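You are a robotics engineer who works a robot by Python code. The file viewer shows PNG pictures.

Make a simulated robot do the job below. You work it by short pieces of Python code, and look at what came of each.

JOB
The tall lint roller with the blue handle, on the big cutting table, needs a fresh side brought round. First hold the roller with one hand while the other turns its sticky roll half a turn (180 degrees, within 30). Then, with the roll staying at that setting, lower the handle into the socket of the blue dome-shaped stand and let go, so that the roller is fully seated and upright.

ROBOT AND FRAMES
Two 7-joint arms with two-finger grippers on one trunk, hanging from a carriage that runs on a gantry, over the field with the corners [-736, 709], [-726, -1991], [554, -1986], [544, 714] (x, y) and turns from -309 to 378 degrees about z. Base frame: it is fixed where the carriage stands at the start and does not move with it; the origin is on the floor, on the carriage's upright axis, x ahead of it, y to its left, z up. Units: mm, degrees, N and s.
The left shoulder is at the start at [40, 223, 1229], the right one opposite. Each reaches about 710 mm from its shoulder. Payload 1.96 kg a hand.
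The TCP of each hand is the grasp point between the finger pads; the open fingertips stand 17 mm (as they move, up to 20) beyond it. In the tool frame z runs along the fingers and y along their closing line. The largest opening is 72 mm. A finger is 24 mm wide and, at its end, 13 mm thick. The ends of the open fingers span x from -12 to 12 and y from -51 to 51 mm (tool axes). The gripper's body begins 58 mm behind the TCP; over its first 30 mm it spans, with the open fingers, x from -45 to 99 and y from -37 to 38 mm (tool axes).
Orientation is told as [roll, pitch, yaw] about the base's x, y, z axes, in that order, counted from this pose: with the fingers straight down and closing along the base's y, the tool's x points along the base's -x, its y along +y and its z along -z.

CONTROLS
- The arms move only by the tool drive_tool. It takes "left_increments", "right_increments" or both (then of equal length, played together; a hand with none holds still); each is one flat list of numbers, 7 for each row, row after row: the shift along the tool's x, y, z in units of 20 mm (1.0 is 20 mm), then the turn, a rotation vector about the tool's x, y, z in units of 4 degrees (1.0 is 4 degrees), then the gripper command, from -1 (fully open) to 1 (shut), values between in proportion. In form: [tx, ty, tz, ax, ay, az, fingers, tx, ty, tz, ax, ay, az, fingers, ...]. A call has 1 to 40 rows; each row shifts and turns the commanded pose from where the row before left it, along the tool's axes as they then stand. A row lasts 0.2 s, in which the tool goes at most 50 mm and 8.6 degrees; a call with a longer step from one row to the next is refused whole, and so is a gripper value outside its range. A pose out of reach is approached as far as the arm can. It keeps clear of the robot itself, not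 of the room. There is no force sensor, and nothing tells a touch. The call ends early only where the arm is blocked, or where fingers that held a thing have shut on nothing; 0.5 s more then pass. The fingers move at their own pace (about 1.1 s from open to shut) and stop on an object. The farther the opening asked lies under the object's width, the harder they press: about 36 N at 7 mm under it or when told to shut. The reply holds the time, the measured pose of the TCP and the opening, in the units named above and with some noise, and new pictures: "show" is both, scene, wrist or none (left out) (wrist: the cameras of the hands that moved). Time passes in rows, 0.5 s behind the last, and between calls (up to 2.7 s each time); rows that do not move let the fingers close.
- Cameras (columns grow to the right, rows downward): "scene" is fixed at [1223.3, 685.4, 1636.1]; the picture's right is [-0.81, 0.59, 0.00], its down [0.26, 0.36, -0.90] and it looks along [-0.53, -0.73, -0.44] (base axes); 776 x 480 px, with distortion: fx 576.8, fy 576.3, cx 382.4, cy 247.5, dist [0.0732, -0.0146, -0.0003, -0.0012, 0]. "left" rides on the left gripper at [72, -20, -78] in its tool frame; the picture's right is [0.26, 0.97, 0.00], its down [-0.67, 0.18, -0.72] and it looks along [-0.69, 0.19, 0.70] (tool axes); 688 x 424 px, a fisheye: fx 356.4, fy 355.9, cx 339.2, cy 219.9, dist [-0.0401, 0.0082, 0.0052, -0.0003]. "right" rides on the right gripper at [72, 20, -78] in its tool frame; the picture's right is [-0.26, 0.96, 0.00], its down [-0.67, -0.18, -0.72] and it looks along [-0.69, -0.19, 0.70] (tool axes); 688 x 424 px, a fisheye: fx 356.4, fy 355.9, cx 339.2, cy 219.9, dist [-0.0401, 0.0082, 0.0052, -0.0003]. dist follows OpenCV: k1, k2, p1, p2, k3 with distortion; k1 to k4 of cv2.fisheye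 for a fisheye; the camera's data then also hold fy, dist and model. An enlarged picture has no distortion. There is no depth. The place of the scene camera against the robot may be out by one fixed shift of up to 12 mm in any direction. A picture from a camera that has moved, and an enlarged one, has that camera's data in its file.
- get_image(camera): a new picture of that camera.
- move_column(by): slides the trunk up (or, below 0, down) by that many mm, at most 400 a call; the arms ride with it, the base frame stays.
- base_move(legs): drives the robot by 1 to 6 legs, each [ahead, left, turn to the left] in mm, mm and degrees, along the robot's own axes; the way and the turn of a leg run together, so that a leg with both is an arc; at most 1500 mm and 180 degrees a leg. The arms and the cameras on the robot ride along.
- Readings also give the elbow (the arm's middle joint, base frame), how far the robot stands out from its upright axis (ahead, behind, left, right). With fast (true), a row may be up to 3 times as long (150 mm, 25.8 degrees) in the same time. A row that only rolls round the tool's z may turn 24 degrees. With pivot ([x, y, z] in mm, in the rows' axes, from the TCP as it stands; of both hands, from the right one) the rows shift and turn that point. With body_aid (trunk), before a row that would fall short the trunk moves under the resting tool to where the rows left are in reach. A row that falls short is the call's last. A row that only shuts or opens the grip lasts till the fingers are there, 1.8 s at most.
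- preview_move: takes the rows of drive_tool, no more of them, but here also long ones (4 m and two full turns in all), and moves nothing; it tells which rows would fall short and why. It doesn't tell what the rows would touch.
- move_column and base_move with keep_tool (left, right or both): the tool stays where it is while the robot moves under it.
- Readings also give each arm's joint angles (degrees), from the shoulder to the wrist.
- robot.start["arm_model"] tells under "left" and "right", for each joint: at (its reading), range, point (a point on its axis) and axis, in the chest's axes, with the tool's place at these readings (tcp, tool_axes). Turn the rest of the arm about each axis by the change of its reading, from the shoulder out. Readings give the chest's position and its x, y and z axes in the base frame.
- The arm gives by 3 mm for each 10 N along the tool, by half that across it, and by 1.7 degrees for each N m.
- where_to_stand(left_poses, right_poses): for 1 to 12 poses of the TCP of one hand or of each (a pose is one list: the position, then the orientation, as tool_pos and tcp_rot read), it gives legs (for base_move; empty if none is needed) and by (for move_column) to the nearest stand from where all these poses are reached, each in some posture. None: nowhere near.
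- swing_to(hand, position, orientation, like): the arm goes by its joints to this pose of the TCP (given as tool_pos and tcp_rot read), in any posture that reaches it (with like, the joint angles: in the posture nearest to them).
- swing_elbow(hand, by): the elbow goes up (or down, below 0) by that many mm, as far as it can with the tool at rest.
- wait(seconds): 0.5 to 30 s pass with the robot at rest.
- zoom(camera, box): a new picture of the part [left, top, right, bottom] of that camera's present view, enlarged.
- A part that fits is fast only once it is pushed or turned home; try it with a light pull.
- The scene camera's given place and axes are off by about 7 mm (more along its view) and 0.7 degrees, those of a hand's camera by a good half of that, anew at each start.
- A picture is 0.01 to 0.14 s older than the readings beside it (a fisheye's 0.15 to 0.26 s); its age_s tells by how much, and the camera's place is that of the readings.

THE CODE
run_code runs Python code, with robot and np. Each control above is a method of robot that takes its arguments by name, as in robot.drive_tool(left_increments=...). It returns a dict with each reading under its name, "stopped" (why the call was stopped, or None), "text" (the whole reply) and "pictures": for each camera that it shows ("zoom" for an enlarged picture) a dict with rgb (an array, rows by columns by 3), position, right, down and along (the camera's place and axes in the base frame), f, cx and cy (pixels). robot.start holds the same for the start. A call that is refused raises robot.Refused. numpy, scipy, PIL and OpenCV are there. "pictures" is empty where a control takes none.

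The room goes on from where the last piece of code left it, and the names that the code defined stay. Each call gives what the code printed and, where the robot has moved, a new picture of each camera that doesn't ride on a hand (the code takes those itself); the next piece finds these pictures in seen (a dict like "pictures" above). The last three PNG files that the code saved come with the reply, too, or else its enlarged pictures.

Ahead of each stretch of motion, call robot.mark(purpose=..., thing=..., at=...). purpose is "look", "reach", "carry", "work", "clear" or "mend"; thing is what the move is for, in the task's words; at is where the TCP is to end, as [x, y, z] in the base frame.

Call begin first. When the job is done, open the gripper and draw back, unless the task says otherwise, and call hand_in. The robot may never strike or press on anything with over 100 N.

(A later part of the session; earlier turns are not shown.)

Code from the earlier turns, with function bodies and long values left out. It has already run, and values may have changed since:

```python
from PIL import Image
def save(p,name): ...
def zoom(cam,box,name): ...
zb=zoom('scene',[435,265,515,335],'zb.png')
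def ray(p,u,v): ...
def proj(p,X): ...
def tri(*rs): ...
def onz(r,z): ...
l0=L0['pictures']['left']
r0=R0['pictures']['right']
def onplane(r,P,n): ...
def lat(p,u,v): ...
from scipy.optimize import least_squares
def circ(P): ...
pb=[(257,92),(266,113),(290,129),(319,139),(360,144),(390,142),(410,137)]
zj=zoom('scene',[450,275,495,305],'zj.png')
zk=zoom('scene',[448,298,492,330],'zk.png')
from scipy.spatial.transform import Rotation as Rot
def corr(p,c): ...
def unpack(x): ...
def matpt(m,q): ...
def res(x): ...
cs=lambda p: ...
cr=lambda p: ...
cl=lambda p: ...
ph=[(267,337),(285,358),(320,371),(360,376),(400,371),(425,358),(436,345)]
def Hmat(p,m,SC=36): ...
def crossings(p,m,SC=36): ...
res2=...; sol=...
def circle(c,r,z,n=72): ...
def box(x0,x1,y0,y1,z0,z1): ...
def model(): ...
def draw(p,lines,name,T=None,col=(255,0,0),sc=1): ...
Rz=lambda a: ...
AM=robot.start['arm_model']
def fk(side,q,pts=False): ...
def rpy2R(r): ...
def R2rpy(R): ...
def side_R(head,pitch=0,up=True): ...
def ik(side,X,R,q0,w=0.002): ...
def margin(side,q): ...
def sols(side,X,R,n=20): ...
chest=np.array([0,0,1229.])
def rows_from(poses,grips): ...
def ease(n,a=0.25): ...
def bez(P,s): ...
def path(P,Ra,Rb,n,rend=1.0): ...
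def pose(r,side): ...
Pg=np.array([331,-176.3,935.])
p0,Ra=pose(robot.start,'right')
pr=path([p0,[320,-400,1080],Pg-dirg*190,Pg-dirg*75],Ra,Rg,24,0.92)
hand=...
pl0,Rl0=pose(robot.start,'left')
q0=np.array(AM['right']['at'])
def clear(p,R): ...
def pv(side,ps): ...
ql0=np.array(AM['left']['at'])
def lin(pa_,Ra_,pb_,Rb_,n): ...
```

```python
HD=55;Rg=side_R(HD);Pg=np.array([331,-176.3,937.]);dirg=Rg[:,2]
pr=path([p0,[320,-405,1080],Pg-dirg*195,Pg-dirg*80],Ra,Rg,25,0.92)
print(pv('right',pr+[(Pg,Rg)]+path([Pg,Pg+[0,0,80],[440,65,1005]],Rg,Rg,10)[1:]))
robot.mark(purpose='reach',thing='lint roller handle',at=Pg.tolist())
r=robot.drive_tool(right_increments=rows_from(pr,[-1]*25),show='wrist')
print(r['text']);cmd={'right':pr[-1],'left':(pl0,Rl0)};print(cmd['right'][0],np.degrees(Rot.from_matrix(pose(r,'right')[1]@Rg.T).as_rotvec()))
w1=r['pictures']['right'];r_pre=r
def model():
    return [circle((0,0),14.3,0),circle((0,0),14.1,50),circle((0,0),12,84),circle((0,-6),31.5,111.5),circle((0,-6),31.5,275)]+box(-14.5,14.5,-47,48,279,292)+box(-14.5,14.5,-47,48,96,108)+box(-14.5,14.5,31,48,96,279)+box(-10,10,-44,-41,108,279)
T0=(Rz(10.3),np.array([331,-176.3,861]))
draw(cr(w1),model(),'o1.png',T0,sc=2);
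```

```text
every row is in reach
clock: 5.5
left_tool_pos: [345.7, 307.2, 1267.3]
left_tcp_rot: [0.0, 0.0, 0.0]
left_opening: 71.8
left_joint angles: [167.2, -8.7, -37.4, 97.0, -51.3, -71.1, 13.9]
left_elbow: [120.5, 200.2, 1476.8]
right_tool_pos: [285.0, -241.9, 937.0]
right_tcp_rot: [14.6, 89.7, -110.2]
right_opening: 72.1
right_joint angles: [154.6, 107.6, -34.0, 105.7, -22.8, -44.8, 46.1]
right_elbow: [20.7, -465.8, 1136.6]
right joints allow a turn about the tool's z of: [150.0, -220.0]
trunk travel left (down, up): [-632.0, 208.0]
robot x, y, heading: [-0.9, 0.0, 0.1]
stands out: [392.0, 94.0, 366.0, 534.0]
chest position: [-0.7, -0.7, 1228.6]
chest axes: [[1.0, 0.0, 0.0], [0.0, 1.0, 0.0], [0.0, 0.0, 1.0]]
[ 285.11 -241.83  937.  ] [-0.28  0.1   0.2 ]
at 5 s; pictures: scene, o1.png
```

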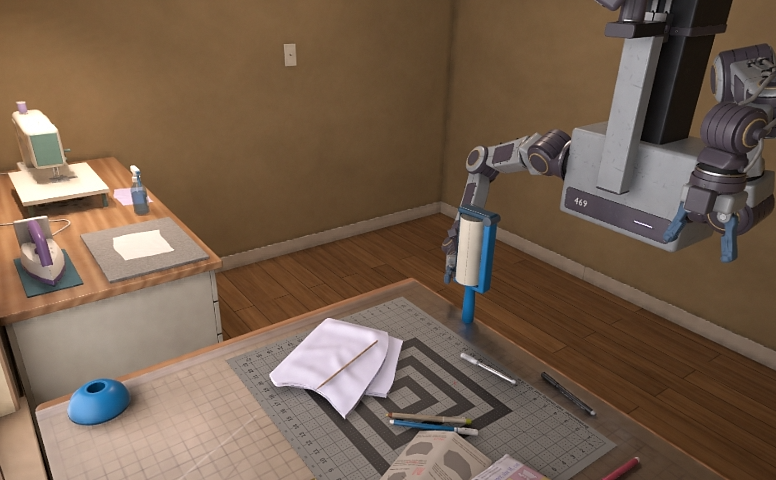

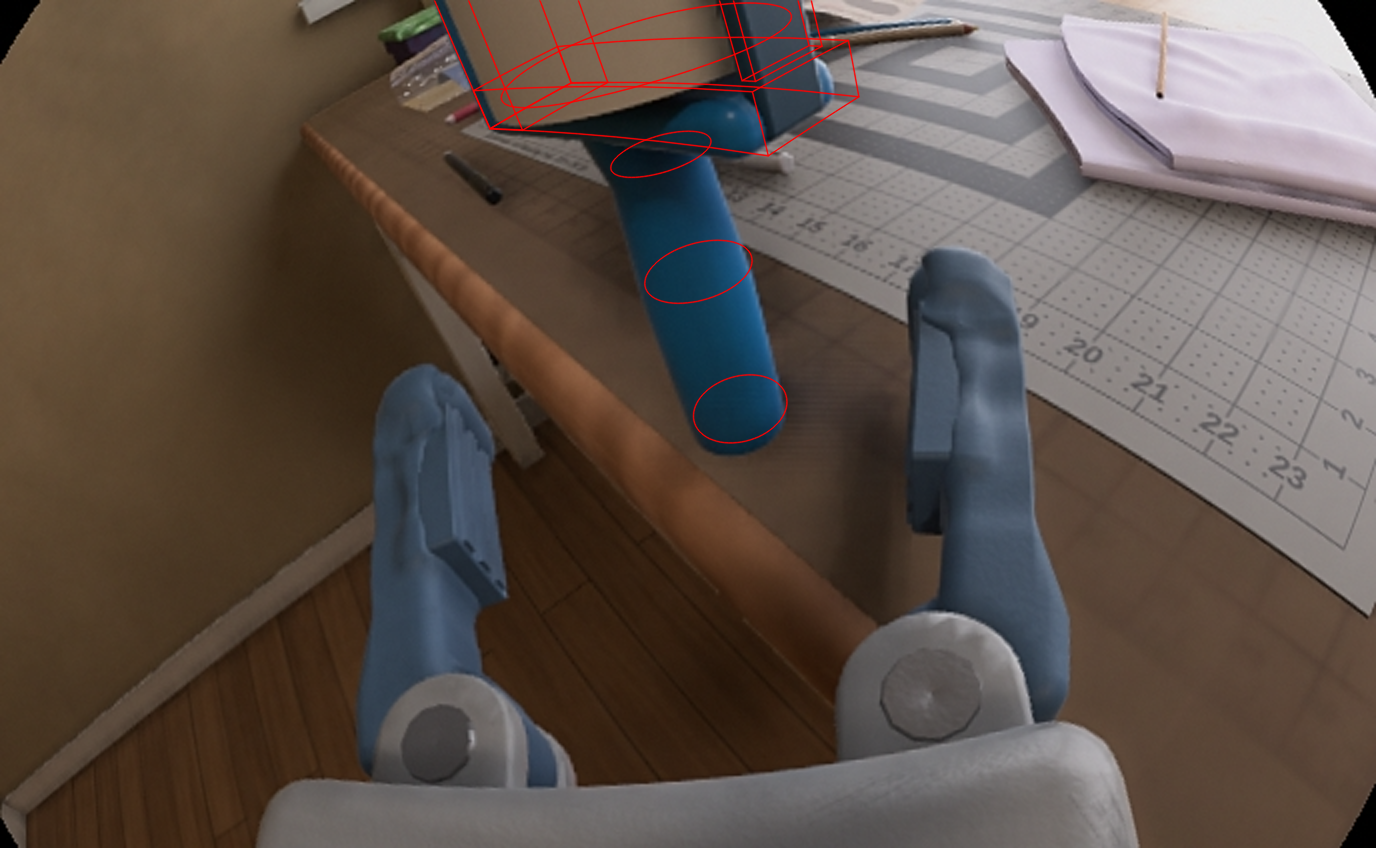

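```python
def camtool(p,pos,R): return R.T@(p['position']-pos),(R.T@np.stack([p['right'],p['down'],p['along']],1)).T.round(4)
np.set_printoptions(precision=3)
print(camtool(r0,p0,Ra));print(camtool(w1,*pose(r,'right')));print(camtool(w1,*cmd['right']));print(camtool(l0,pl0,Rl0))
np.set_printoptions(precision=2)
m1=zoom('right',[380,30,688,330],'m1.png')
h1=zoom('right',[230,0,450,240],'h1.png')
f1=zoom('right',[170,100,550,400],'f1.png')
```

```text
(array([ 69.633,  18.816, -78.567]), array([[-0.261,  0.965,  0.003],
       [-0.676, -0.181, -0.715],
       [-0.69 , -0.188,  0.699]]))
(array([ 71.579,  21.676, -77.674]), array([[-0.264,  0.965,  0.002],
       [-0.675, -0.183, -0.715],
       [-0.689, -0.19 ,  0.7  ]]))
(array([ 72.   ,  21.797, -77.355]), array([[-0.263,  0.965,  0.004],
       [-0.672, -0.18 , -0.719],
       [-0.693, -0.191,  0.696]]))
(array([ 69.7, -19.6, -78.1]), array([[ 0.261,  0.965,  0.   ],
       [-0.674,  0.182, -0.716],
       [-0.691,  0.187,  0.699]]))
at 5 s; pictures: m1.png, h1.png, f1.png
```

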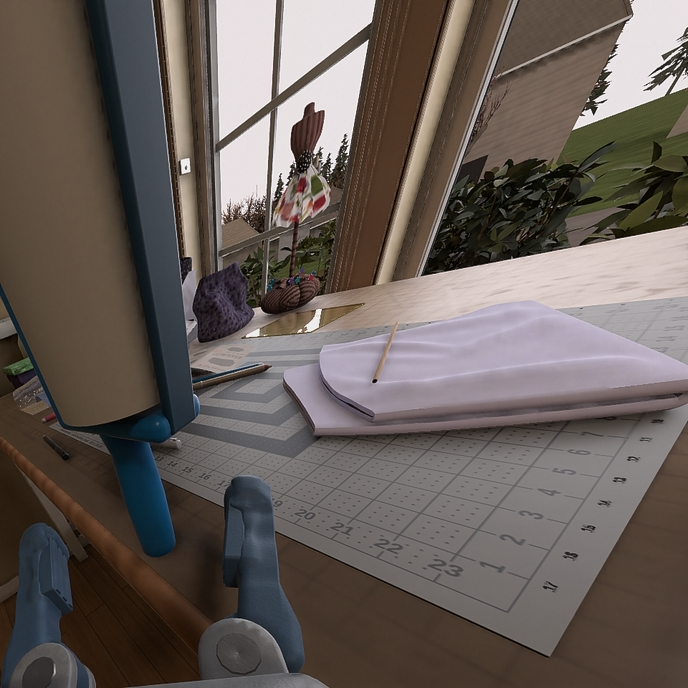

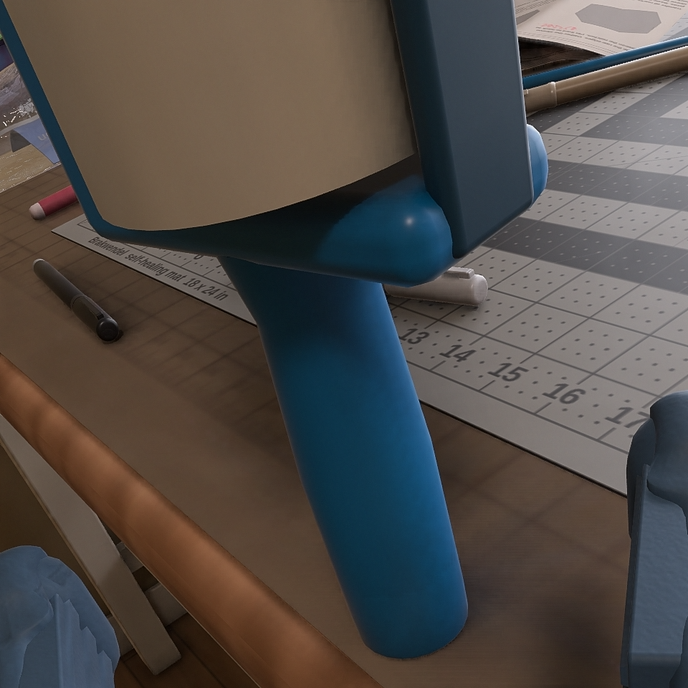

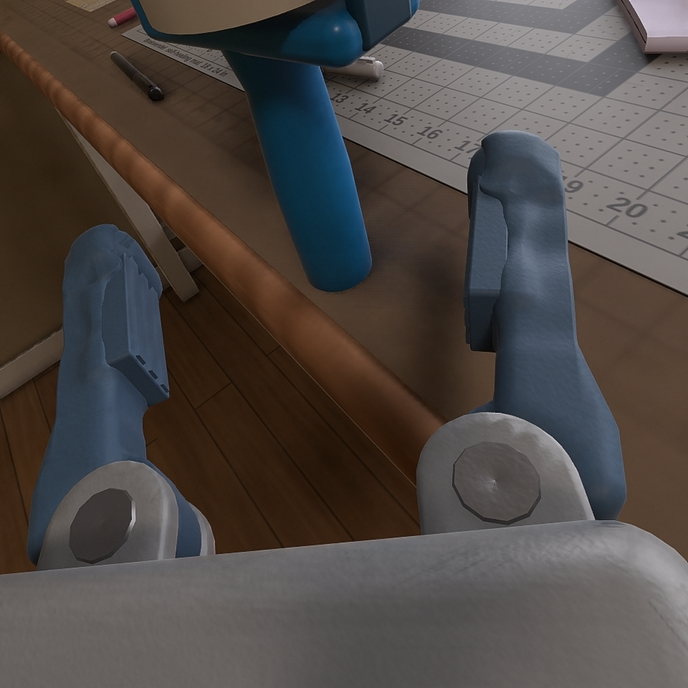

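```python
fa=zoom('right',[180,175,280,315],'fa.png')
fb=zoom('right',[430,115,530,280],'fb.png')
m2=zoom('right',[520,130,680,300],'m2.png')
fla=zoom('left',[160,130,260,300],'fla.png')
flb=zoom('left',[400,180,500,320],'flb.png')
Image.fromarray(np.hstack([fa['rgb'],fb['rgb']])).save('fr.png')
Image.fromarray(np.hstack([fla['rgb'],flb['rgb']])).save('fl.png')
save(m2,'m2.png')
```

```text
at 5 s; pictures: fr.png, fl.png, m2.png
```

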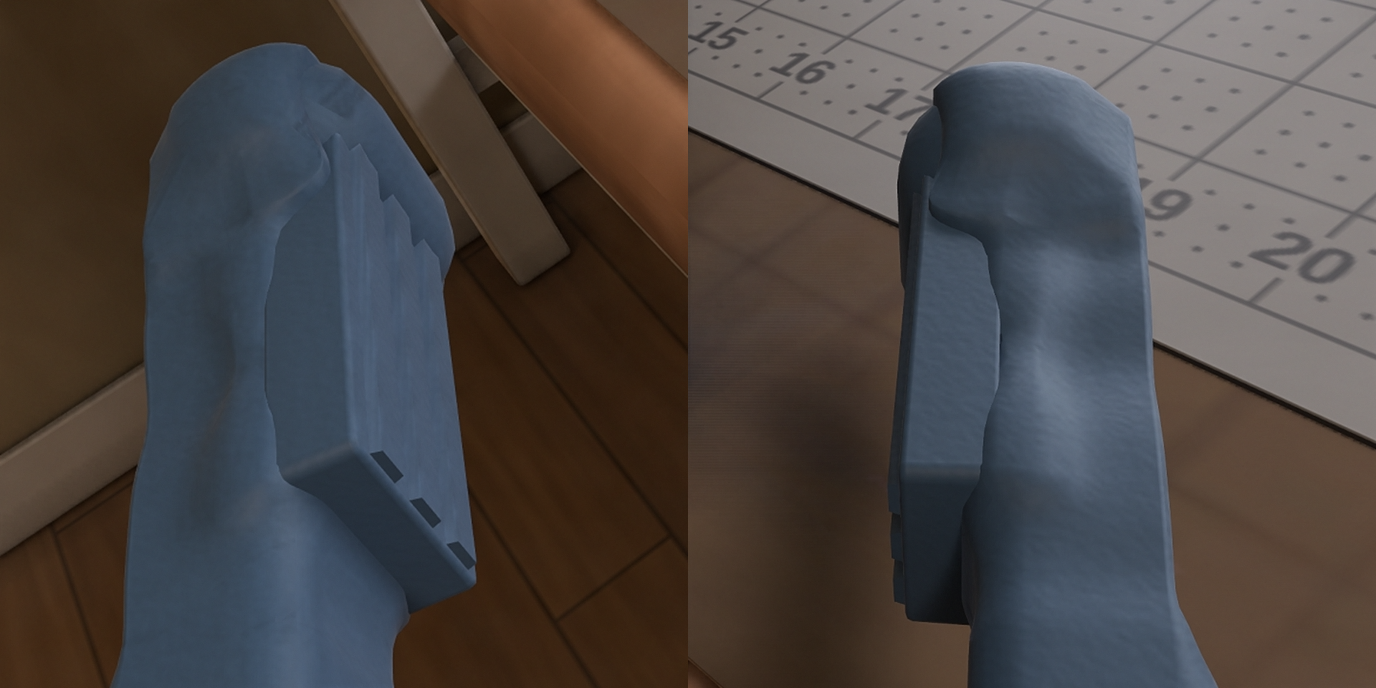

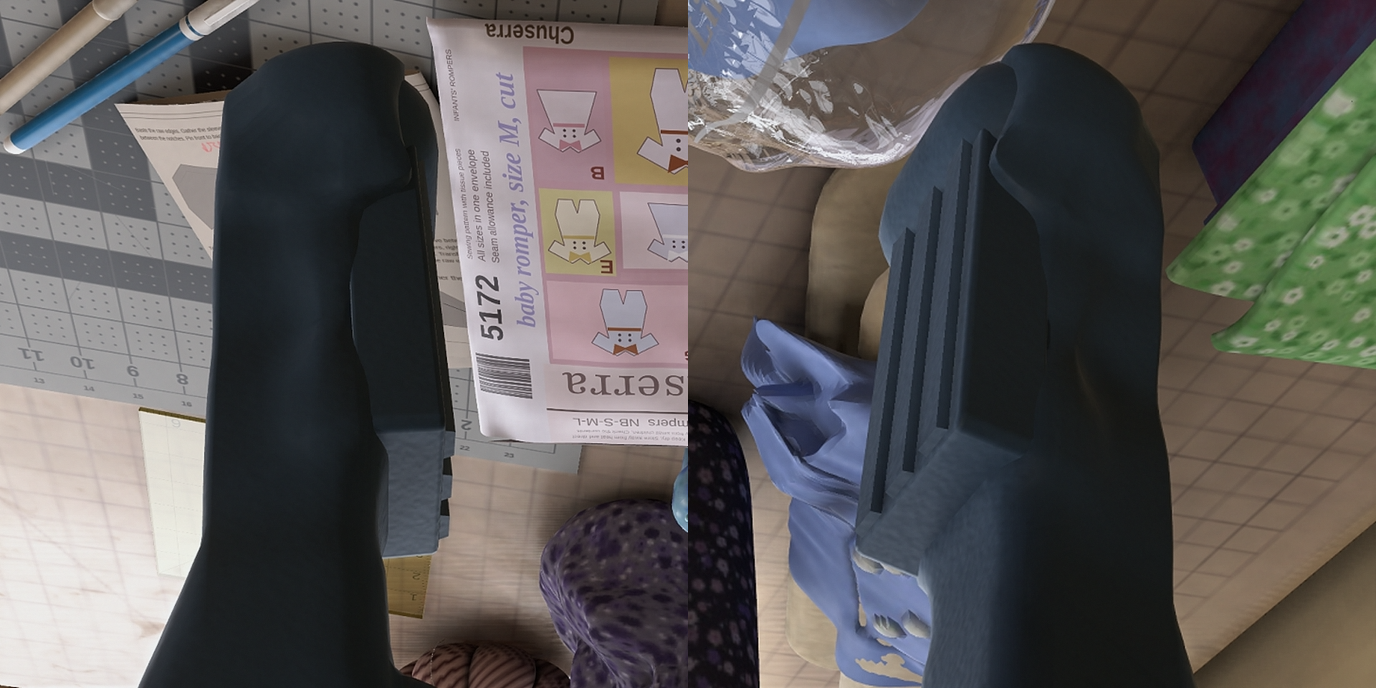

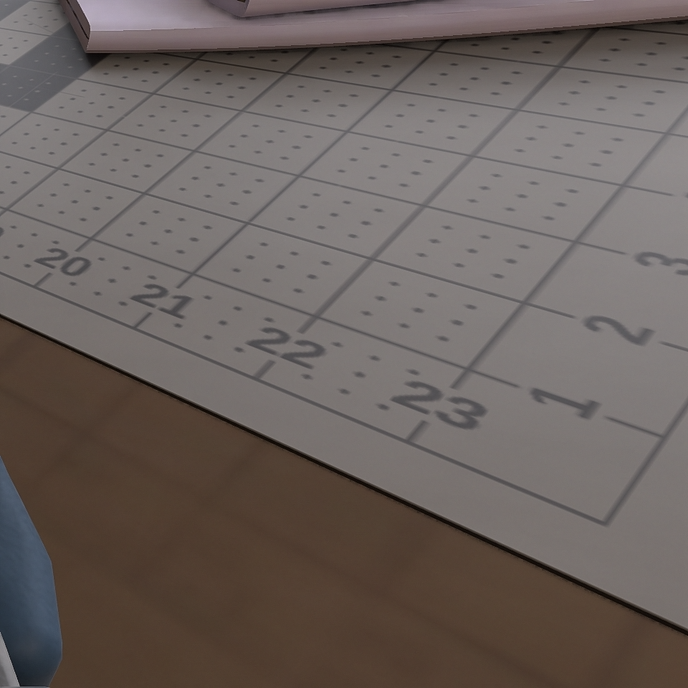

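```python
def orth(A):
    u,s,v=np.linalg.svd(A);return u@v
MT={'l':(np.array([72,-20,-78.]),orth(np.array([[0.261,0.9653,0],[-0.6744,0.1824,-0.7156],[-0.6908,0.1867,0.6986]]).T)),
    'r':(np.array([72,20,-78.]),orth(np.array([[-0.261,0.9653,0],[-0.6744,-0.1824,-0.7156],[-0.6908,-0.1867,0.6986]]).T))}
def tool(p,k):
    R=orth(np.stack([p['right'],p['down'],p['along']],1))@MT[k][1].T;return p['position']-R@MT[k][0],R
F=[('r',fa,(1,-1),(355,447)),('r',fa,(-1,-1),(476,583)),('r',fb,(1,1),(215,470)),('r',fb,(-1,1),(218,619)),
   ('l',fla,(1,-1),(443,430)),('l',fla,(-1,-1),(438,552)),('l',flb,(1,1),(270,428)),('l',flb,(-1,1),(168,548))]
G2=[('r',m2,[((24,0,0,0),(606,523)),((23,1,0,0),(469,373)),((22,1,0,0),(313,321)),((22,2,0,0),(373,259)),((23,2,0,0),(527,302)),((23,3,0,0),(577,240)),((22,3,0,0),(425,205)),((21,2,0,0),(250,223)),((21,3,0,0),(303,175))])]
def res3(x):
    C,m,P=unpack(x[:27]);fp=x[27:30];e=x[30:36];r=list(res2(x[:27]))
    r.append(m[5]-0.57)
    for k,p,g in G2:
        if g: r+=list(((proj(corr(p,C[k]+e),[matpt(m,q) for q,_ in g])-np.array([u for _,u in g]))/1.0).ravel())
    for k,p,s,uv in F:
        t_,R=tool(p,k);r+=list((proj(corr(p,C[k]),t_+R@(fp*[s[0],s[1],1]))[0]-uv)/3)
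    r+=list(e/[.6,.6,.6,.15,.15,.15]);r.append((fp[1]-36.3)/0.5)
    return np.array(r)
xx=np.r_[sol.x,10,36,-15,np.zeros(6)];xx[23]=0.57
for it in range(2):
    s3=least_squares(res3,xx,loss='soft_l1',f_scale=2);xx=s3.x;C,m,P=unpack(xx[:27]);print(C,m,P,xx[27:],s3.cost);print(s3.fun[-23:-7]*3)
    if it==0:
        G2+= [('r',p,crossings(corr(p,C['r']+xx[30:36]),m)) for p in (h1,m1,fb)];print([len(g[2]) for g in G2])
print('handle foot scene',circ([onz(ray(cs(zk),*q),m[2]-1.5) for q in ph]))
pf=[(364,640),(380,654),(402,659),(430,654),(452,642),(465,625),(468,608)]
for dz in (1,2,3): print('handle foot hand',dz,circ([onz(ray(cr(h1),*q),m[2]-dz) for q in pf]))
prb=[(104,220),(125,229),(160,231),(220,224),(280,208),(340,188),(412,157)]
for z in (968,970,972,974): print('roll',z,circ([onz(ray(cr(h1),*q),z) for q in prb]))
print(tool(w1,'r')[0],cmd['right'][0])
```

```text
{'s': array([ 5.07, -3.54,  5.3 ,  0.67, -0.06, -1.1 ]), 'r': array([-1.5 , -1.39,  1.31,  0.05,  0.06,  0.26]), 'l': array([ 1.89, -3.09, -7.27,  0.16,  0.17,  0.3 ])} [403.33 266.84 862.43   0.29  25.41   0.57] [[1128.98 -350.32  908.67]] [  7.76  29.96 -21.13  -0.53   0.08  -0.42   0.02  -0.1    0.07] 89.55179888771484
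[ 0.43 -0.82 -4.2  -0.11  0.97  5.35  3.65 -1.34  2.67 -4.26 -0.2   0.54 -1.76 -2.7  -0.46  3.3 ]
[9, 10, 44, 5]
{'s': array([ 4.81, -3.56,  4.8 ,  0.67, -0.06, -1.1 ]), 'r': array([-1.5 , -1.05,  1.42,  0.05,  0.06,  0.26]), 'l': array([ 1.88, -2.75, -7.19,  0.16,  0.18,  0.3 ])} [403.64 266.91 862.5    0.29  25.42   0.57] [[1129.48 -350.36  908.74]] [  7.72  29.84 -21.53  -0.6    0.1   -0.5    0.15  -0.02   0.03] 97.75602446706843
[ 0.28 -0.92 -4.33 -0.18  1.12  5.24  3.77 -1.42  2.8  -4.12 -0.09  0.61 -1.94 -2.57 -0.58  3.37]
handle foot scene (array([ 326.9, -177.7,   14.5]), 0.39)
handle foot hand 1 (array([ 327.2, -179.4,   13.7]), 0.13)
handle foot hand 2 (array([ 327.7, -178.5,   13.8]), 0.1)
handle foot hand 3 (array([ 328.1, -177.6,   13.9]), 0.08)
roll 968 (array([ 339.4, -164.6,   37.9]), 0.3)
roll 970 (array([ 335.4, -172. ,   36. ]), 0.25)
roll 972 (array([ 331.3, -179.4,   34. ]), 0.3)
roll 974 (array([ 327.5, -186.6,   32.4]), 0.21)
[ 286.38 -242.33  936.78] [ 285.11 -241.83  937.  ]
at 5 s; pictures: none, as the robot has not moved
```

```python
def res4(x):
    r=res3(x);r[-1]*=0.05;return r
s3=least_squares(res4,xx,loss='soft_l1',f_scale=2);xx=s3.x;C,m,P=unpack(xx[:27]);print(C,m,P,xx[27:],s3.cost)
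def intool(p,k,uv,x):
    t_,R=tool(p,k);o,d=ray(corr(p,C[k]),*uv);o=R.T@(o-t_);d=R.T@d;return (o+d*(x-o[0])/d[0]).round(1)
hx=xx[27]
print('R-',[intool(fa,'r',uv,hx) for uv in [(355,447),(337,135)]],[intool(fa,'r',uv,10) for uv in [(318,60),(275,44),(150,160)]])
print('R+',[intool(fb,'r',uv,hx) for uv in [(215,470),(237,178)]],[intool(fb,'r',uv,10) for uv in [(246,90),(310,63),(442,120)]])
print('L-',[intool(fla,'l',uv,hx) for uv in [(443,430),(414,147)]],[intool(fla,'l',uv,10) for uv in [(403,65),(335,43),(225,95)]])
print('L+',[intool(flb,'l',uv,hx) for uv in [(270,428),(296,130)]],[intool(flb,'l',uv,10) for uv in [(314,60),(350,44),(470,150)]])
e_=xx[30:36];cre=lambda p:corr(p,C['r']+e_)
for dz in (1,2,3): print(dz,'scene',circ([onz(ray(cs(zk),*q),m[2]-dz) for q in ph]),'hand',circ([onz(ray(cr(h1),*q),m[2]-dz) for q in pf]))
for z in (972,974,976): print('roll',z,circ([onz(ray(cr(h1),*q),z) for q in prb]),circ([onz(ray(cs(zb),*q),z) for q in pb]))
def prof(p,uv,c):
    o,d=ray(p,*uv);t=((np.array(c)-o[:2])@d[:2])/(d[:2]@d[:2]);X=o+d*t;dd=d[:2]/np.linalg.norm(d[:2]);v=X[:2]-c
    return round(float(dd[0]*v[1]-dd[1]*v[0]),1),round(float(X[2]),1)
print([prof(cr(h1),uv,(327.4,-178.7)) for uv in [(222,258),(240,290),(258,325),(275,390),(300,475),(330,560),(358,628)]])
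print([prof(cr(h1),uv,(327.4,-178.7)) for uv in [(381,283),(393,325),(410,375),(432,440),(450,520),(467,595)]])
```

```text
{'s': array([ 4.13, -3.08,  4.26,  0.67, -0.05, -1.1 ]), 'r': array([-1.47, -0.91,  1.97,  0.05,  0.06,  0.26]), 'l': array([ 1.89, -2.58, -6.56,  0.16,  0.17,  0.31])} [404.24 267.03 862.01   0.28  25.43   0.57] [[1130.27 -350.57  908.27]] [  7.67  29.62 -21.63  -0.14   0.01  -0.68   0.15  -0.01   0.03] 75.37031031226917
R- [array([  7.7, -29.6, -21.7]), array([  7.7, -38.2,   7.3])] [array([ 10. , -40.1,  13.6]), array([ 10. , -44.6,  16.9]), array([ 10. , -51.5,   6.1])]
R+ [array([  7.7,  29.7, -21.2]), array([ 7.7, 38.2,  7.5])] [array([10. , 40.8, 15.4]), array([10. , 46.2, 17.1]), array([10. , 52.3,  6. ])]
L- [array([  7.7, -29.7, -22. ]), array([  7.7, -38.5,   8. ])] [array([ 10. , -41.3,  15.9]), array([ 10. , -47.3,  17. ]), array([ 10. , -53.1,   6.8])]
L+ [array([  7.7,  29.7, -21.8]), array([ 7.7, 38.9,  8.1])] [array([10. , 40.8, 14.4]), array([10. , 44.8, 17.6]), array([10. , 52.3,  7.1])]
1 scene (array([ 328. , -177.1,   14.4]), 0.42) hand (array([ 327.3, -179.1,   13.7]), 0.12)
2 scene (array([ 326.9, -178.2,   14.4]), 0.43) hand (array([ 327.8, -178.2,   13.8]), 0.08)
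3 scene (array([ 325.7, -179.4,   14.4]), 0.45) hand (array([ 328.2, -177.2,   13.9]), 0.11)
roll 972 (array([ 330.7, -180.6,   33.9]), 0.27) (array([ 328. , -184.1,   31.8]), 0.04)
roll 974 (array([ 326.7, -188. ,   32. ]), 0.24) (array([ 330.6, -181.5,   31.7]), 0.07)
roll 976 (array([ 322.7, -195.4,   30. ]), 0.23) (array([ 333.3, -178.9,   31.5]), 0.08)
[(13.9, 957.6), (12.8, 951.4), (11.9, 944.4), (13.1, 931.3), (14.3, 911.4), (14.6, 887.3), (14.0, 863.9)]
[(-11.7, 944.5), (-12.0, 936.2), (-13.0, 925.4), (-14.3, 909.8), (-14.3, 888.1), (-14.2, 864.1)]
at 5 s; pictures: none, as the robot has not moved
```

```python
for x in (10,13,16,19): print(x,intool(f1,'r',(101,528),x),intool(f1,'r',(497,482),x),intool(f1,'r',(490,412),x),intool(f1,'r',(118,461),x))
for x in (20,25,30): print('body',x,intool(f1,'r',(600,521),x),intool(f1,'r',(200,556),x))
H0=np.array([327.5,-178.3,860.5]);T0=(Rz(10.3),H0)
def model():
    return [circle((0,0),13.8,0),circle((0,0),14.3,50),circle((0,0),11.8,82),circle((0,-7),31.7,112.5),circle((0,-7),31.7,275.5)]+box(-14.5,14.5,-47,48,279,292)+box(-14.5,14.5,-47,48,97,108)+box(-14.5,14.5,31,48,97,279)+box(-10,10,-46,-42,99,279)
draw(cr(h1),model(),'o1.png',T0,sc=1.5);draw(cs(zj),model(),'o2.png',T0);draw(cr(m1),model(),'o3.png',T0,sc=1.5);
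```

```text
10 [ 10.  -25.  -52.4] [ 10.   25.5 -52.1] [ 10.   27.  -43.4] [ 10.  -25.  -43.3]
13 [ 13.  -22.9 -53.6] [ 13.   25.2 -53.2] [ 13.   26.6 -45. ] [ 13.  -22.9 -44.9]
16 [ 16.  -20.8 -54.7] [ 16.   24.8 -54.4] [ 16.   26.2 -46.6] [ 16.  -20.8 -46.4]
19 [ 19.  -18.7 -55.9] [ 19.   24.5 -55.6] [ 19.   25.8 -48.1] [ 19.  -18.7 -48. ]
body 20 [ 20.   31.8 -60.2] [ 20.   -5.7 -60.1]
body 25 [ 25.   30.5 -61.7] [ 25.   -3.3 -61.6]
body 30 [ 30.   29.2 -63.3] [ 30.   -1.  -63.1]
at 5 s; pictures: o1.png, o2.png, o3.png
```

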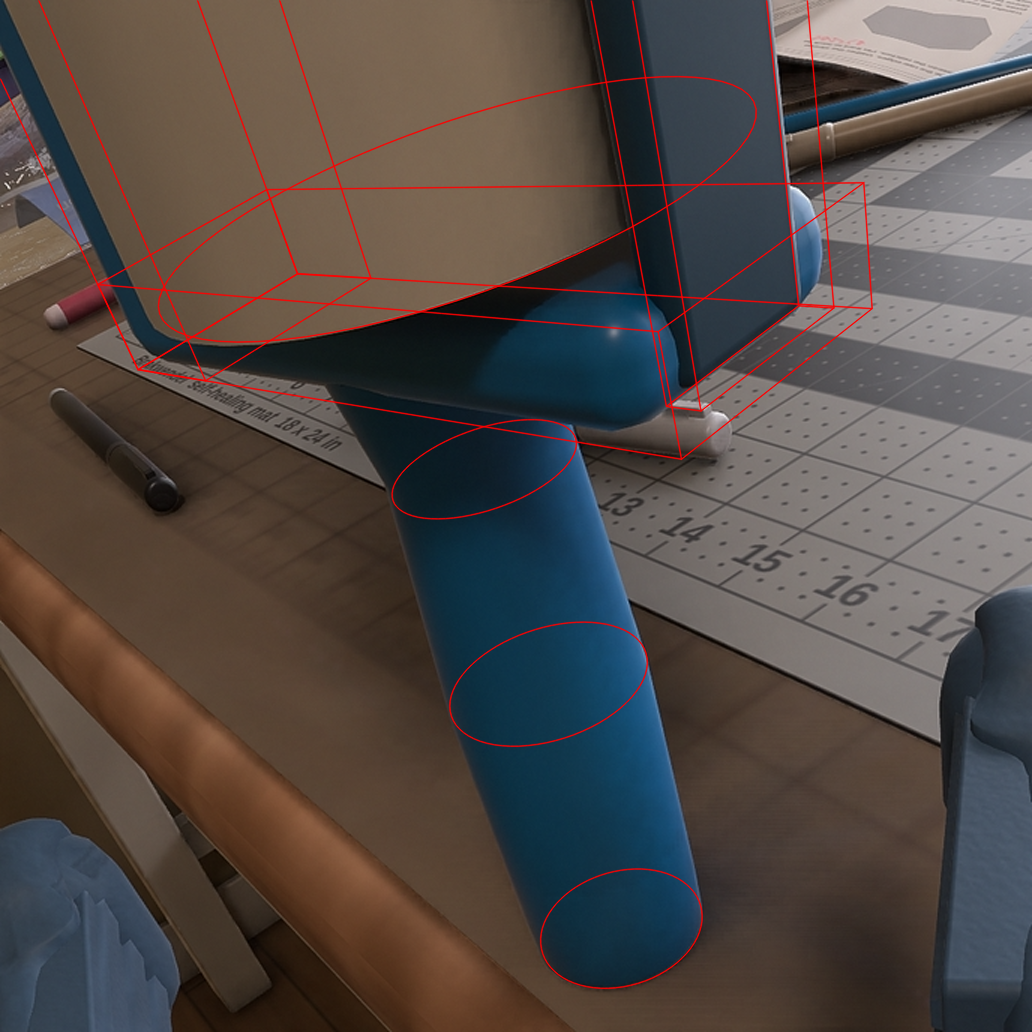

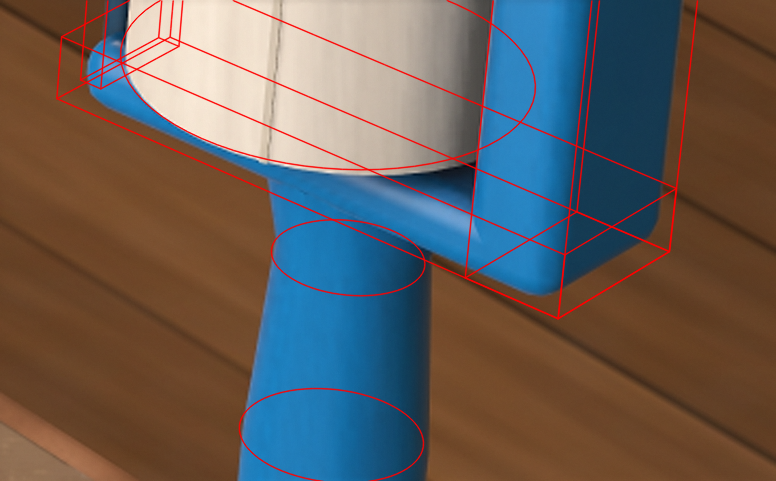

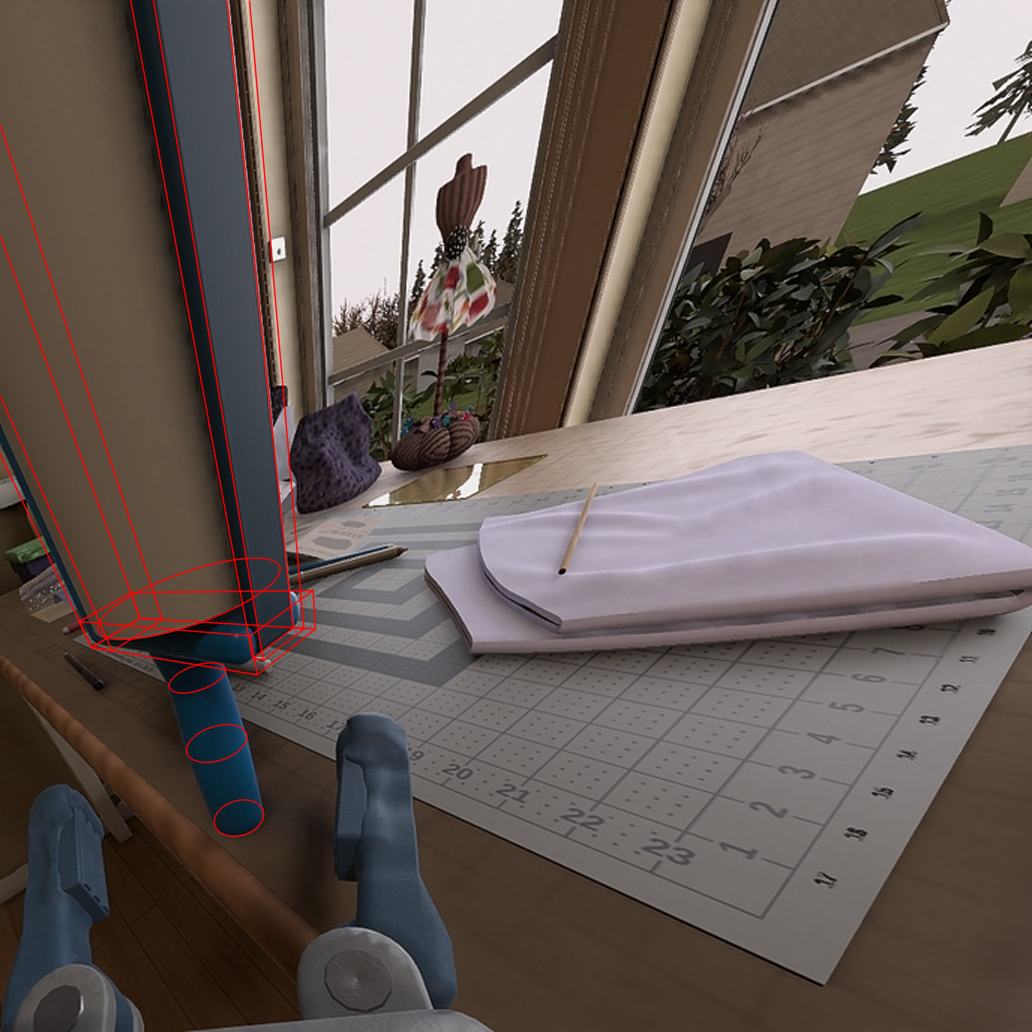

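```python
gq=lambda o:float(np.clip(1-o/36,-1,1))
pc,Rc=tool(w1,'r');print(np.degrees(Rot.from_matrix(Rc@Rg.T).as_rotvec()))
Pg=np.array([327.5,-178.3,939.])+dirg*4
ps=path([pc,Pg-dirg*45,Pg],Rg,Rg,7)+[(Pg,Rg)]*5
gr=[gq(o) for o in (72,72,70,66,60,54,48,42,35,29,23,0)]
robot.mark(purpose='reach',thing='lint roller handle',at=Pg.tolist())
r=robot.drive_tool(right_increments=rows_from(ps,gr),show='wrist');print(r['text'])
w2=r['pictures']['right'];print(tool(w2,'r')[0],Pg,np.degrees(Rot.from_matrix(tool(w2,'r')[1]@Rg.T).as_rotvec()))
draw(cr(w2),model(),'o1.png',T0,sc=2)
z=robot.zoom(camera='scene',box=[445,200,515,330])['pictures']['zoom'];draw(cs(z),model(),'o2.png',T0,sc=1.5);
```

```text
[-0.1   0.18  0.26]
clock: 9.7
left_tool_pos: [345.7, 307.2, 1267.2]
left_tcp_rot: [0.0, 0.0, 0.0]
left_opening: 71.8
left_joint angles: [167.2, -8.8, -37.5, 97.0, -51.3, -71.1, 13.9]
left_elbow: [120.5, 200.2, 1476.8]
right_tool_pos: [329.7, -176.3, 938.8]
right_tcp_rot: [-1.8, 89.6, -126.5]
right_opening: 18.7
right_joint angles: [163.7, 123.4, -26.3, 108.1, 3.1, -32.3, 34.8]
right_elbow: [19.1, -433.1, 1073.2]
right joints allow a turn about the tool's z of: [150.0, -210.0]
trunk travel left (down, up): [-632.0, 208.0]
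robot x, y, heading: [-0.9, 0.0, 0.1]
stands out: [392.0, 94.0, 366.0, 508.0]
chest position: [-0.7, -0.7, 1228.8]
chest axes: [[1.0, 0.0, 0.0], [0.0, 1.0, 0.0], [0.0, 0.0, 1.0]]
[ 329.62 -175.13  939.99] [ 329.79 -175.02  939.  ] [-0.22  0.25  0.17]
at 10 s; pictures: scene, o1.png, o2.png
```

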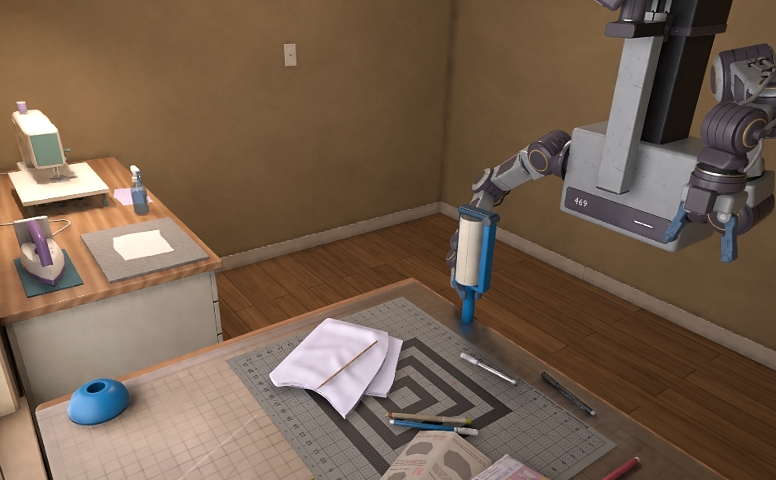

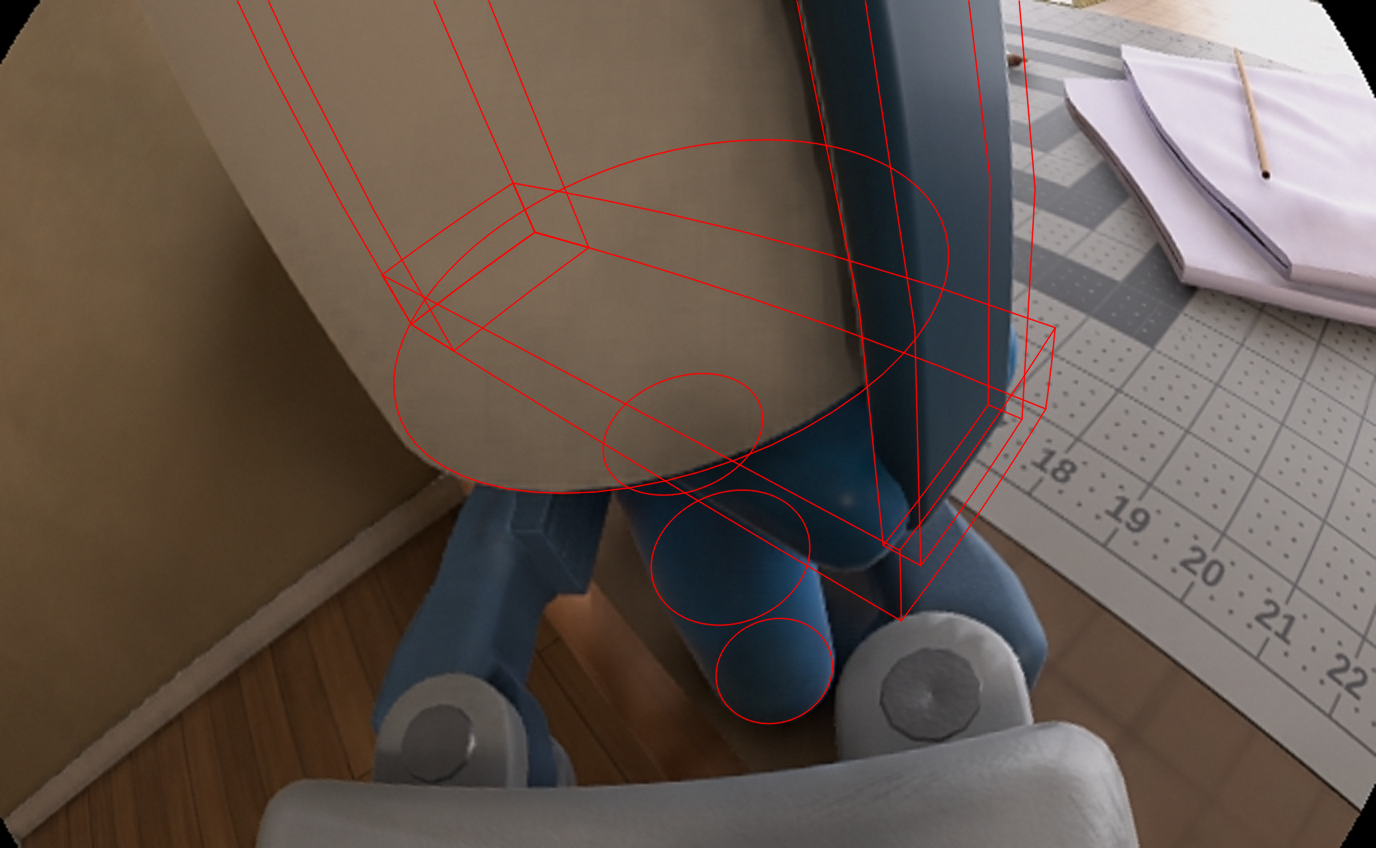

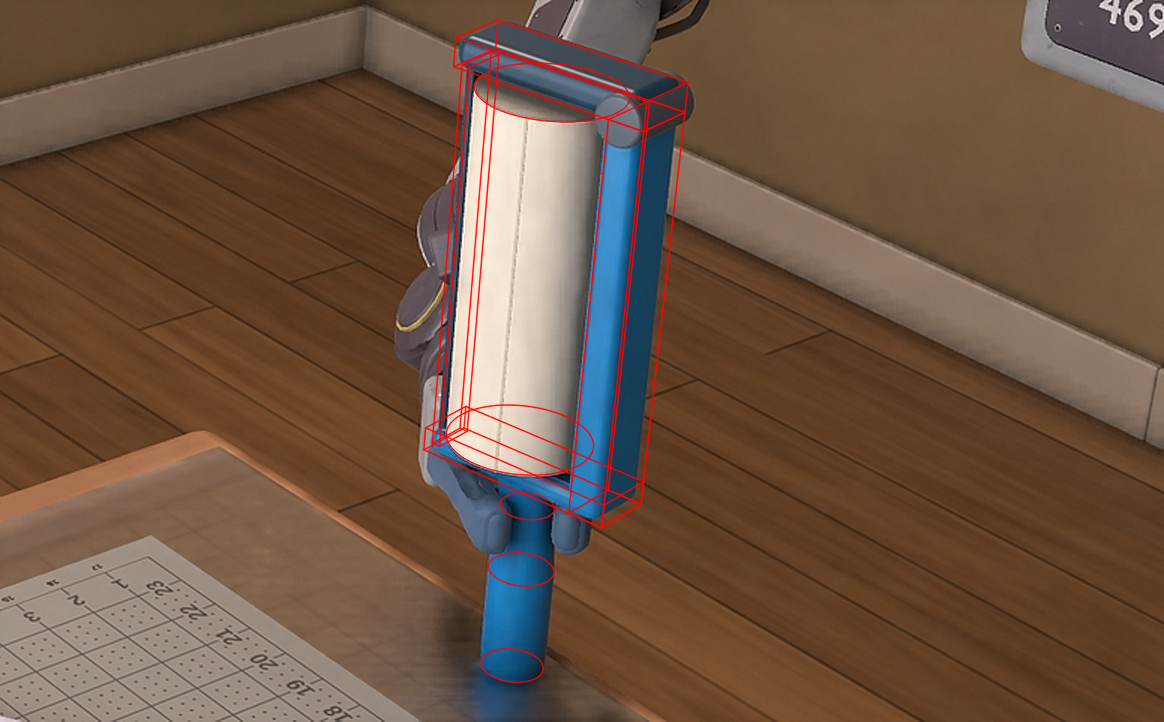

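```python
r_grip=r
ref_r=zoom('right',[100,0,520,380],'ref_r.png')
qg=np.array(r['right_joint angles'])
for PP in ([Pg,Pg+[0,0,80],[440,65,1005]],[Pg,Pg+[0,0,200],[440,65,1050]]):
    ps=path(PP,Rg,Rg,20);print(pv('right',ps))
    q=qg.copy()
    for p,R in ps[::4]:
        q,e=ik('right',p-chest,R,q,0.01);print(p.round(0),q.round(0),round(e,1))
```

```text
right hand would fall short: row 12, 13, 14, 15, 16, 17, 18, 19 (row 12: joint 1, 2 at its end (1 is at the shoulder); short by 22.0 mm and 0.0 degrees; another posture of the arm reaches the last pose; with body_aid the robot looks for a place from which the rows are in reach)
[ 330. -175.  939.] [164. 124. -26. 108.   3. -33.  35.] 0.0
[ 331. -172.  955.] [163. 122. -25. 111.   2. -30.  36.] 0.0
[ 345. -143.  985.] [168. 124. -25. 117.   5. -21.  38.] 0.0
[ 374.  -79. 1003.] [170. 147. -16. 119.  25.  -6.  29.] 12.5
[ 418.   17. 1007.] [170. 147. -31. 124.   9.   2.  23.] 95.7
[ 440.   65. 1005.] [170. 147. -34. 125.   5.   4.  21.] 143.6
right hand would fall short: row 11, 12, 13, 14, 15, 16, 17, 18, 19 (row 11: joint 1, 2 at its end (1 is at the shoulder); short by 18.0 mm and 0.0 degrees; another posture of the arm reaches the last pose; with body_aid the robot looks for a place from which the rows are in reach)
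[ 330. -175.  939.] [164. 124. -26. 108.   3. -33.  35.] 0.0
[ 331. -172.  978.] [161. 119. -22. 116.   1. -28.  40.] 0.0
[ 345. -143. 1047.] [166. 117. -18. 129.   3. -14.  47.] 0.0
[ 374.  -79. 1076.] [170. 147.  -8. 132.  29.   3.  38.] 22.1
[ 418.   17. 1066.] [170. 147. -27. 131.  10.   7.  26.] 100.6
[ 440.   65. 1050.] [170. 147. -32. 130.   6.   6.  23.] 146.0
at 10 s; pictures: scene, ref_r.png
```

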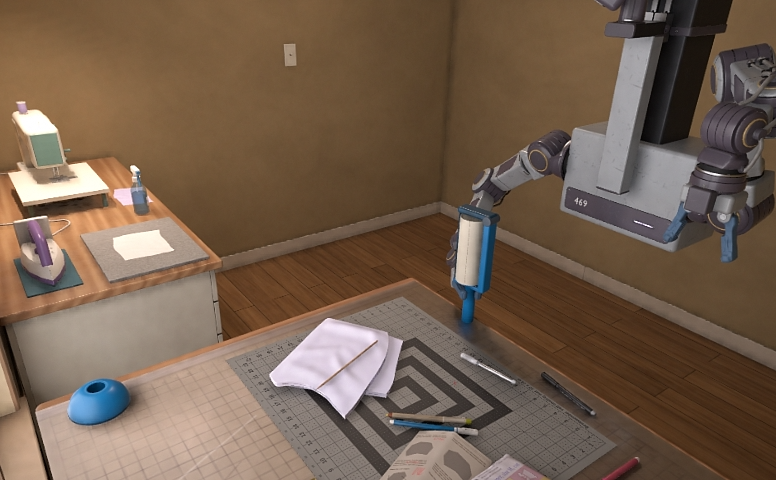

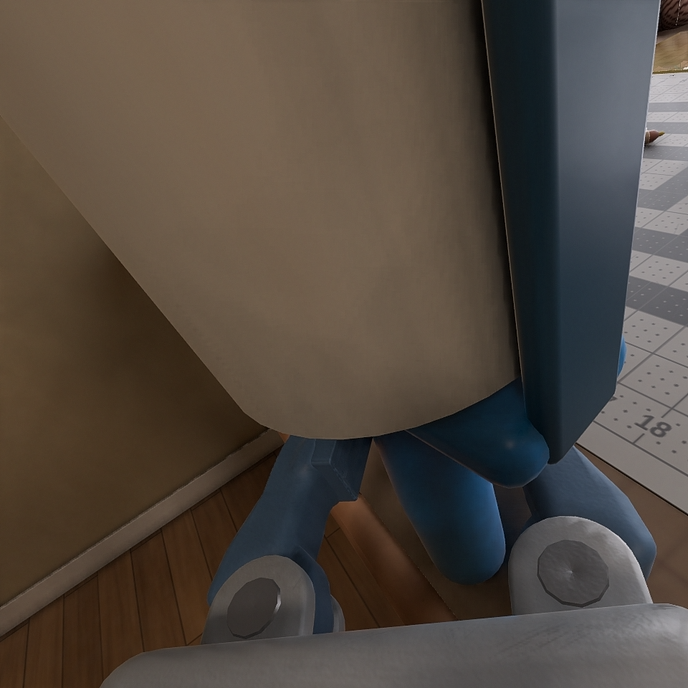

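```python
Pm=np.array([440,65,1020.])
def sim(side,ps,q,ch=chest):
    Q=[q];E=[]
    for p,R in ps[1:]:
        q,e=ik(side,p-ch,R,q,0.01);Q.append(q);E.append(e)
    return np.array(Q),np.array(E)
cands={}
for h in (250,330,400):
  for c1,c2 in (([0,0],[480,-175]),([0,-100],[520,-250]),([0,0],[400,-100])):
    PP=[Pg,Pg+[*c1,h*0.8],[*c2,939+h],Pm];ps=path(PP,Rg,Rg,30);cands[(h,c1[1],c2[0])]=ps
    Q,E=sim('right',ps,qg)
    print(h,c1,c2,'zmax',round(max(p[2] for p,_ in ps)),'mine',E.max().round(0),Q[-1].round(0),'minJ2',Q[:,1].min().round(0),'step',np.abs(np.diff(Q,axis=0)).max().round(0),'|',pv('right',ps)[:110])
```

```text
250 [0, 0] [480, -175] zmax 1122 mine 144.0 [170. 147. -34. 126.   6.   5.  21.] minJ2 111.0 step 10.0 | right hand would fall short: row 13, 14, 15, 16, 17, 18, 19, 20, 21, 22, 23, 24, 25, 26, 27 (row 13: joint 1 a
250 [0, -100] [520, -250] zmax 1122 mine 144.0 [170. 147. -34. 126.   6.   5.  21.] minJ2 102.0 step 13.0 | right hand would fall short: row 14, 15, 16, 17, 18, 19, 20, 21, 22, 23, 24, 25, 26, 27, 28 (row 14: joint 1 a
250 [0, 0] [400, -100] zmax 1122 mine 144.0 [170. 147. -34. 126.   6.   5.  21.] minJ2 111.0 step 14.0 | right hand would fall short: row 14, 15, 16, 17, 18, 19, 20, 21, 22, 23, 24, 25, 26, 27, 28 (row 14: joint 1 a
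330 [0, 0] [480, -175] zmax 1176 mine 144.0 [170. 147. -34. 126.   6.   5.  21.] minJ2 96.0 step 35.0 | right hand would fall short: row 12, 13, 14, 15, 16, 17, 18, 19, 20, 21, 22, 23, 24, 25, 26, 27, 29 (row 12: j
330 [0, -100] [520, -250] zmax 1176 mine 0.0 [ 80.  17.  47.  93. -50.  19.  77.] minJ2 17.0 step 12.0 | every row is in reach
330 [0, 0] [400, -100] zmax 1176 mine 144.0 [170. 147. -34. 126.   6.   5.  21.] minJ2 103.0 step 22.0 | right hand would fall short: row 13, 14, 15, 16, 17, 18, 19, 20, 21, 22, 23, 24, 25, 26, 27, 28, 29 (row 13: j
400 [0, 0] [480, -175] zmax 1223 mine 0.0 [ 82.  15.  43.  93. -53.  21.  79.] minJ2 15.0 step 8.0 | every row is in reach
400 [0, -100] [520, -250] zmax 1223 mine 0.0 [ 78.  18.  49.  93. -49.  18.  76.] minJ2 18.0 step 15.0 | every row is in reach
400 [0, 0] [400, -100] zmax 1223 mine 0.0 [ 82.  15.  43.  93. -53.  21.  79.] minJ2 15.0 step 8.0 | every row is in reach
at 10 s; pictures: scene
```

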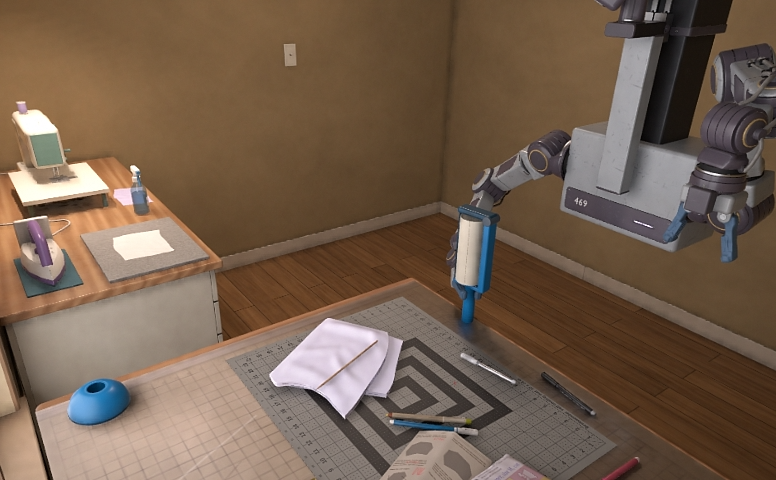

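```python
Pm=np.array([440,80,1015.])
psR=path([Pg,Pg+[0,-50,300],[490,-200,939+375],Pm],Rg,Rg,31)
Q,E=sim('right',psR,qg);print(E.max(),np.abs(np.diff(Q,axis=0)).max(),Q[::3].round(0))
psR=psR+[psR[-1]]*6
off=H0+Rz(10.3)@[0,-6.5,275.5]-(Pg+[0,0,0.5]);print(off)
top=Pm+off;YC=10.3-90
RL=lambda d:rpy2R([0,0,YC+d])
plt0=tool(l0,'l')[0]*0.5+pl0*0.5
psL=[(plt0,Rl0)]*21+path([plt0,[430,200,1320],top+[0,0,65]],Rl0,RL(30),16)
print(len(psL),len(psR))
for i in range(20,38):
    W=hand@psL[i][1].T+psL[i][0];c=psR[i][0]+off
    print(i,round(np.hypot(np.maximum(0,np.linalg.norm(W[:,:2]-c[:2],axis=1)-58),np.maximum(0,W[:,2]-c[2]-19)).min()),end='; ')
rowsR=rows_from(psR,[1]*37);rowsL=rows_from(psL,[-1]*37)
print(np.linalg.norm(np.array(rowsR).reshape(-1,7)[:,:3],axis=1).max()*20)
print(robot.preview_move(right_increments=rowsR+[0,0,0,0,0,0,1]*3,left_increments=rowsL+rows_from([psL[-1],(top,RL(30)),(top,RL(-30)),(top+[0,0,60],RL(-30))],[-1]*3))['text'])
```

```text
0.002130751319433275 11.271666757589596 [[164. 123. -26. 108.   3. -32.  35.]
 [161. 121. -23. 112.   2. -31.  38.]
 [154. 111. -12. 123.  -4. -26.  48.]
 [140. 105.  15. 131.  -1. -21.  62.]
 [146. 100.  23. 132.   1. -17.  76.]
 [144.  83.  24. 129. -13. -12.  86.]
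 [133.  68.  29. 125. -24.  -6.  91.]
 [119.  54.  36. 121. -34.   4.  90.]
 [102.  37.  42. 113. -43.  14.  84.]
 [ 87.  22.  45. 100. -49.  20.  79.]
 [ 79.  14.  46.  91. -50.  20.  78.]]
[ -1.13  -9.67 196.5 ]
38 38
20 317; 21 299; 22 277; 23 251; 24 213; 25 173; 26 136; 27 98; 28 67; 29 49; 30 44; 31 44; 32 42; 33 38; 34 33; 35 29; 36 27; 37 26; 34.47263991720634
every row is in reach
at 10 s; pictures: scene
```

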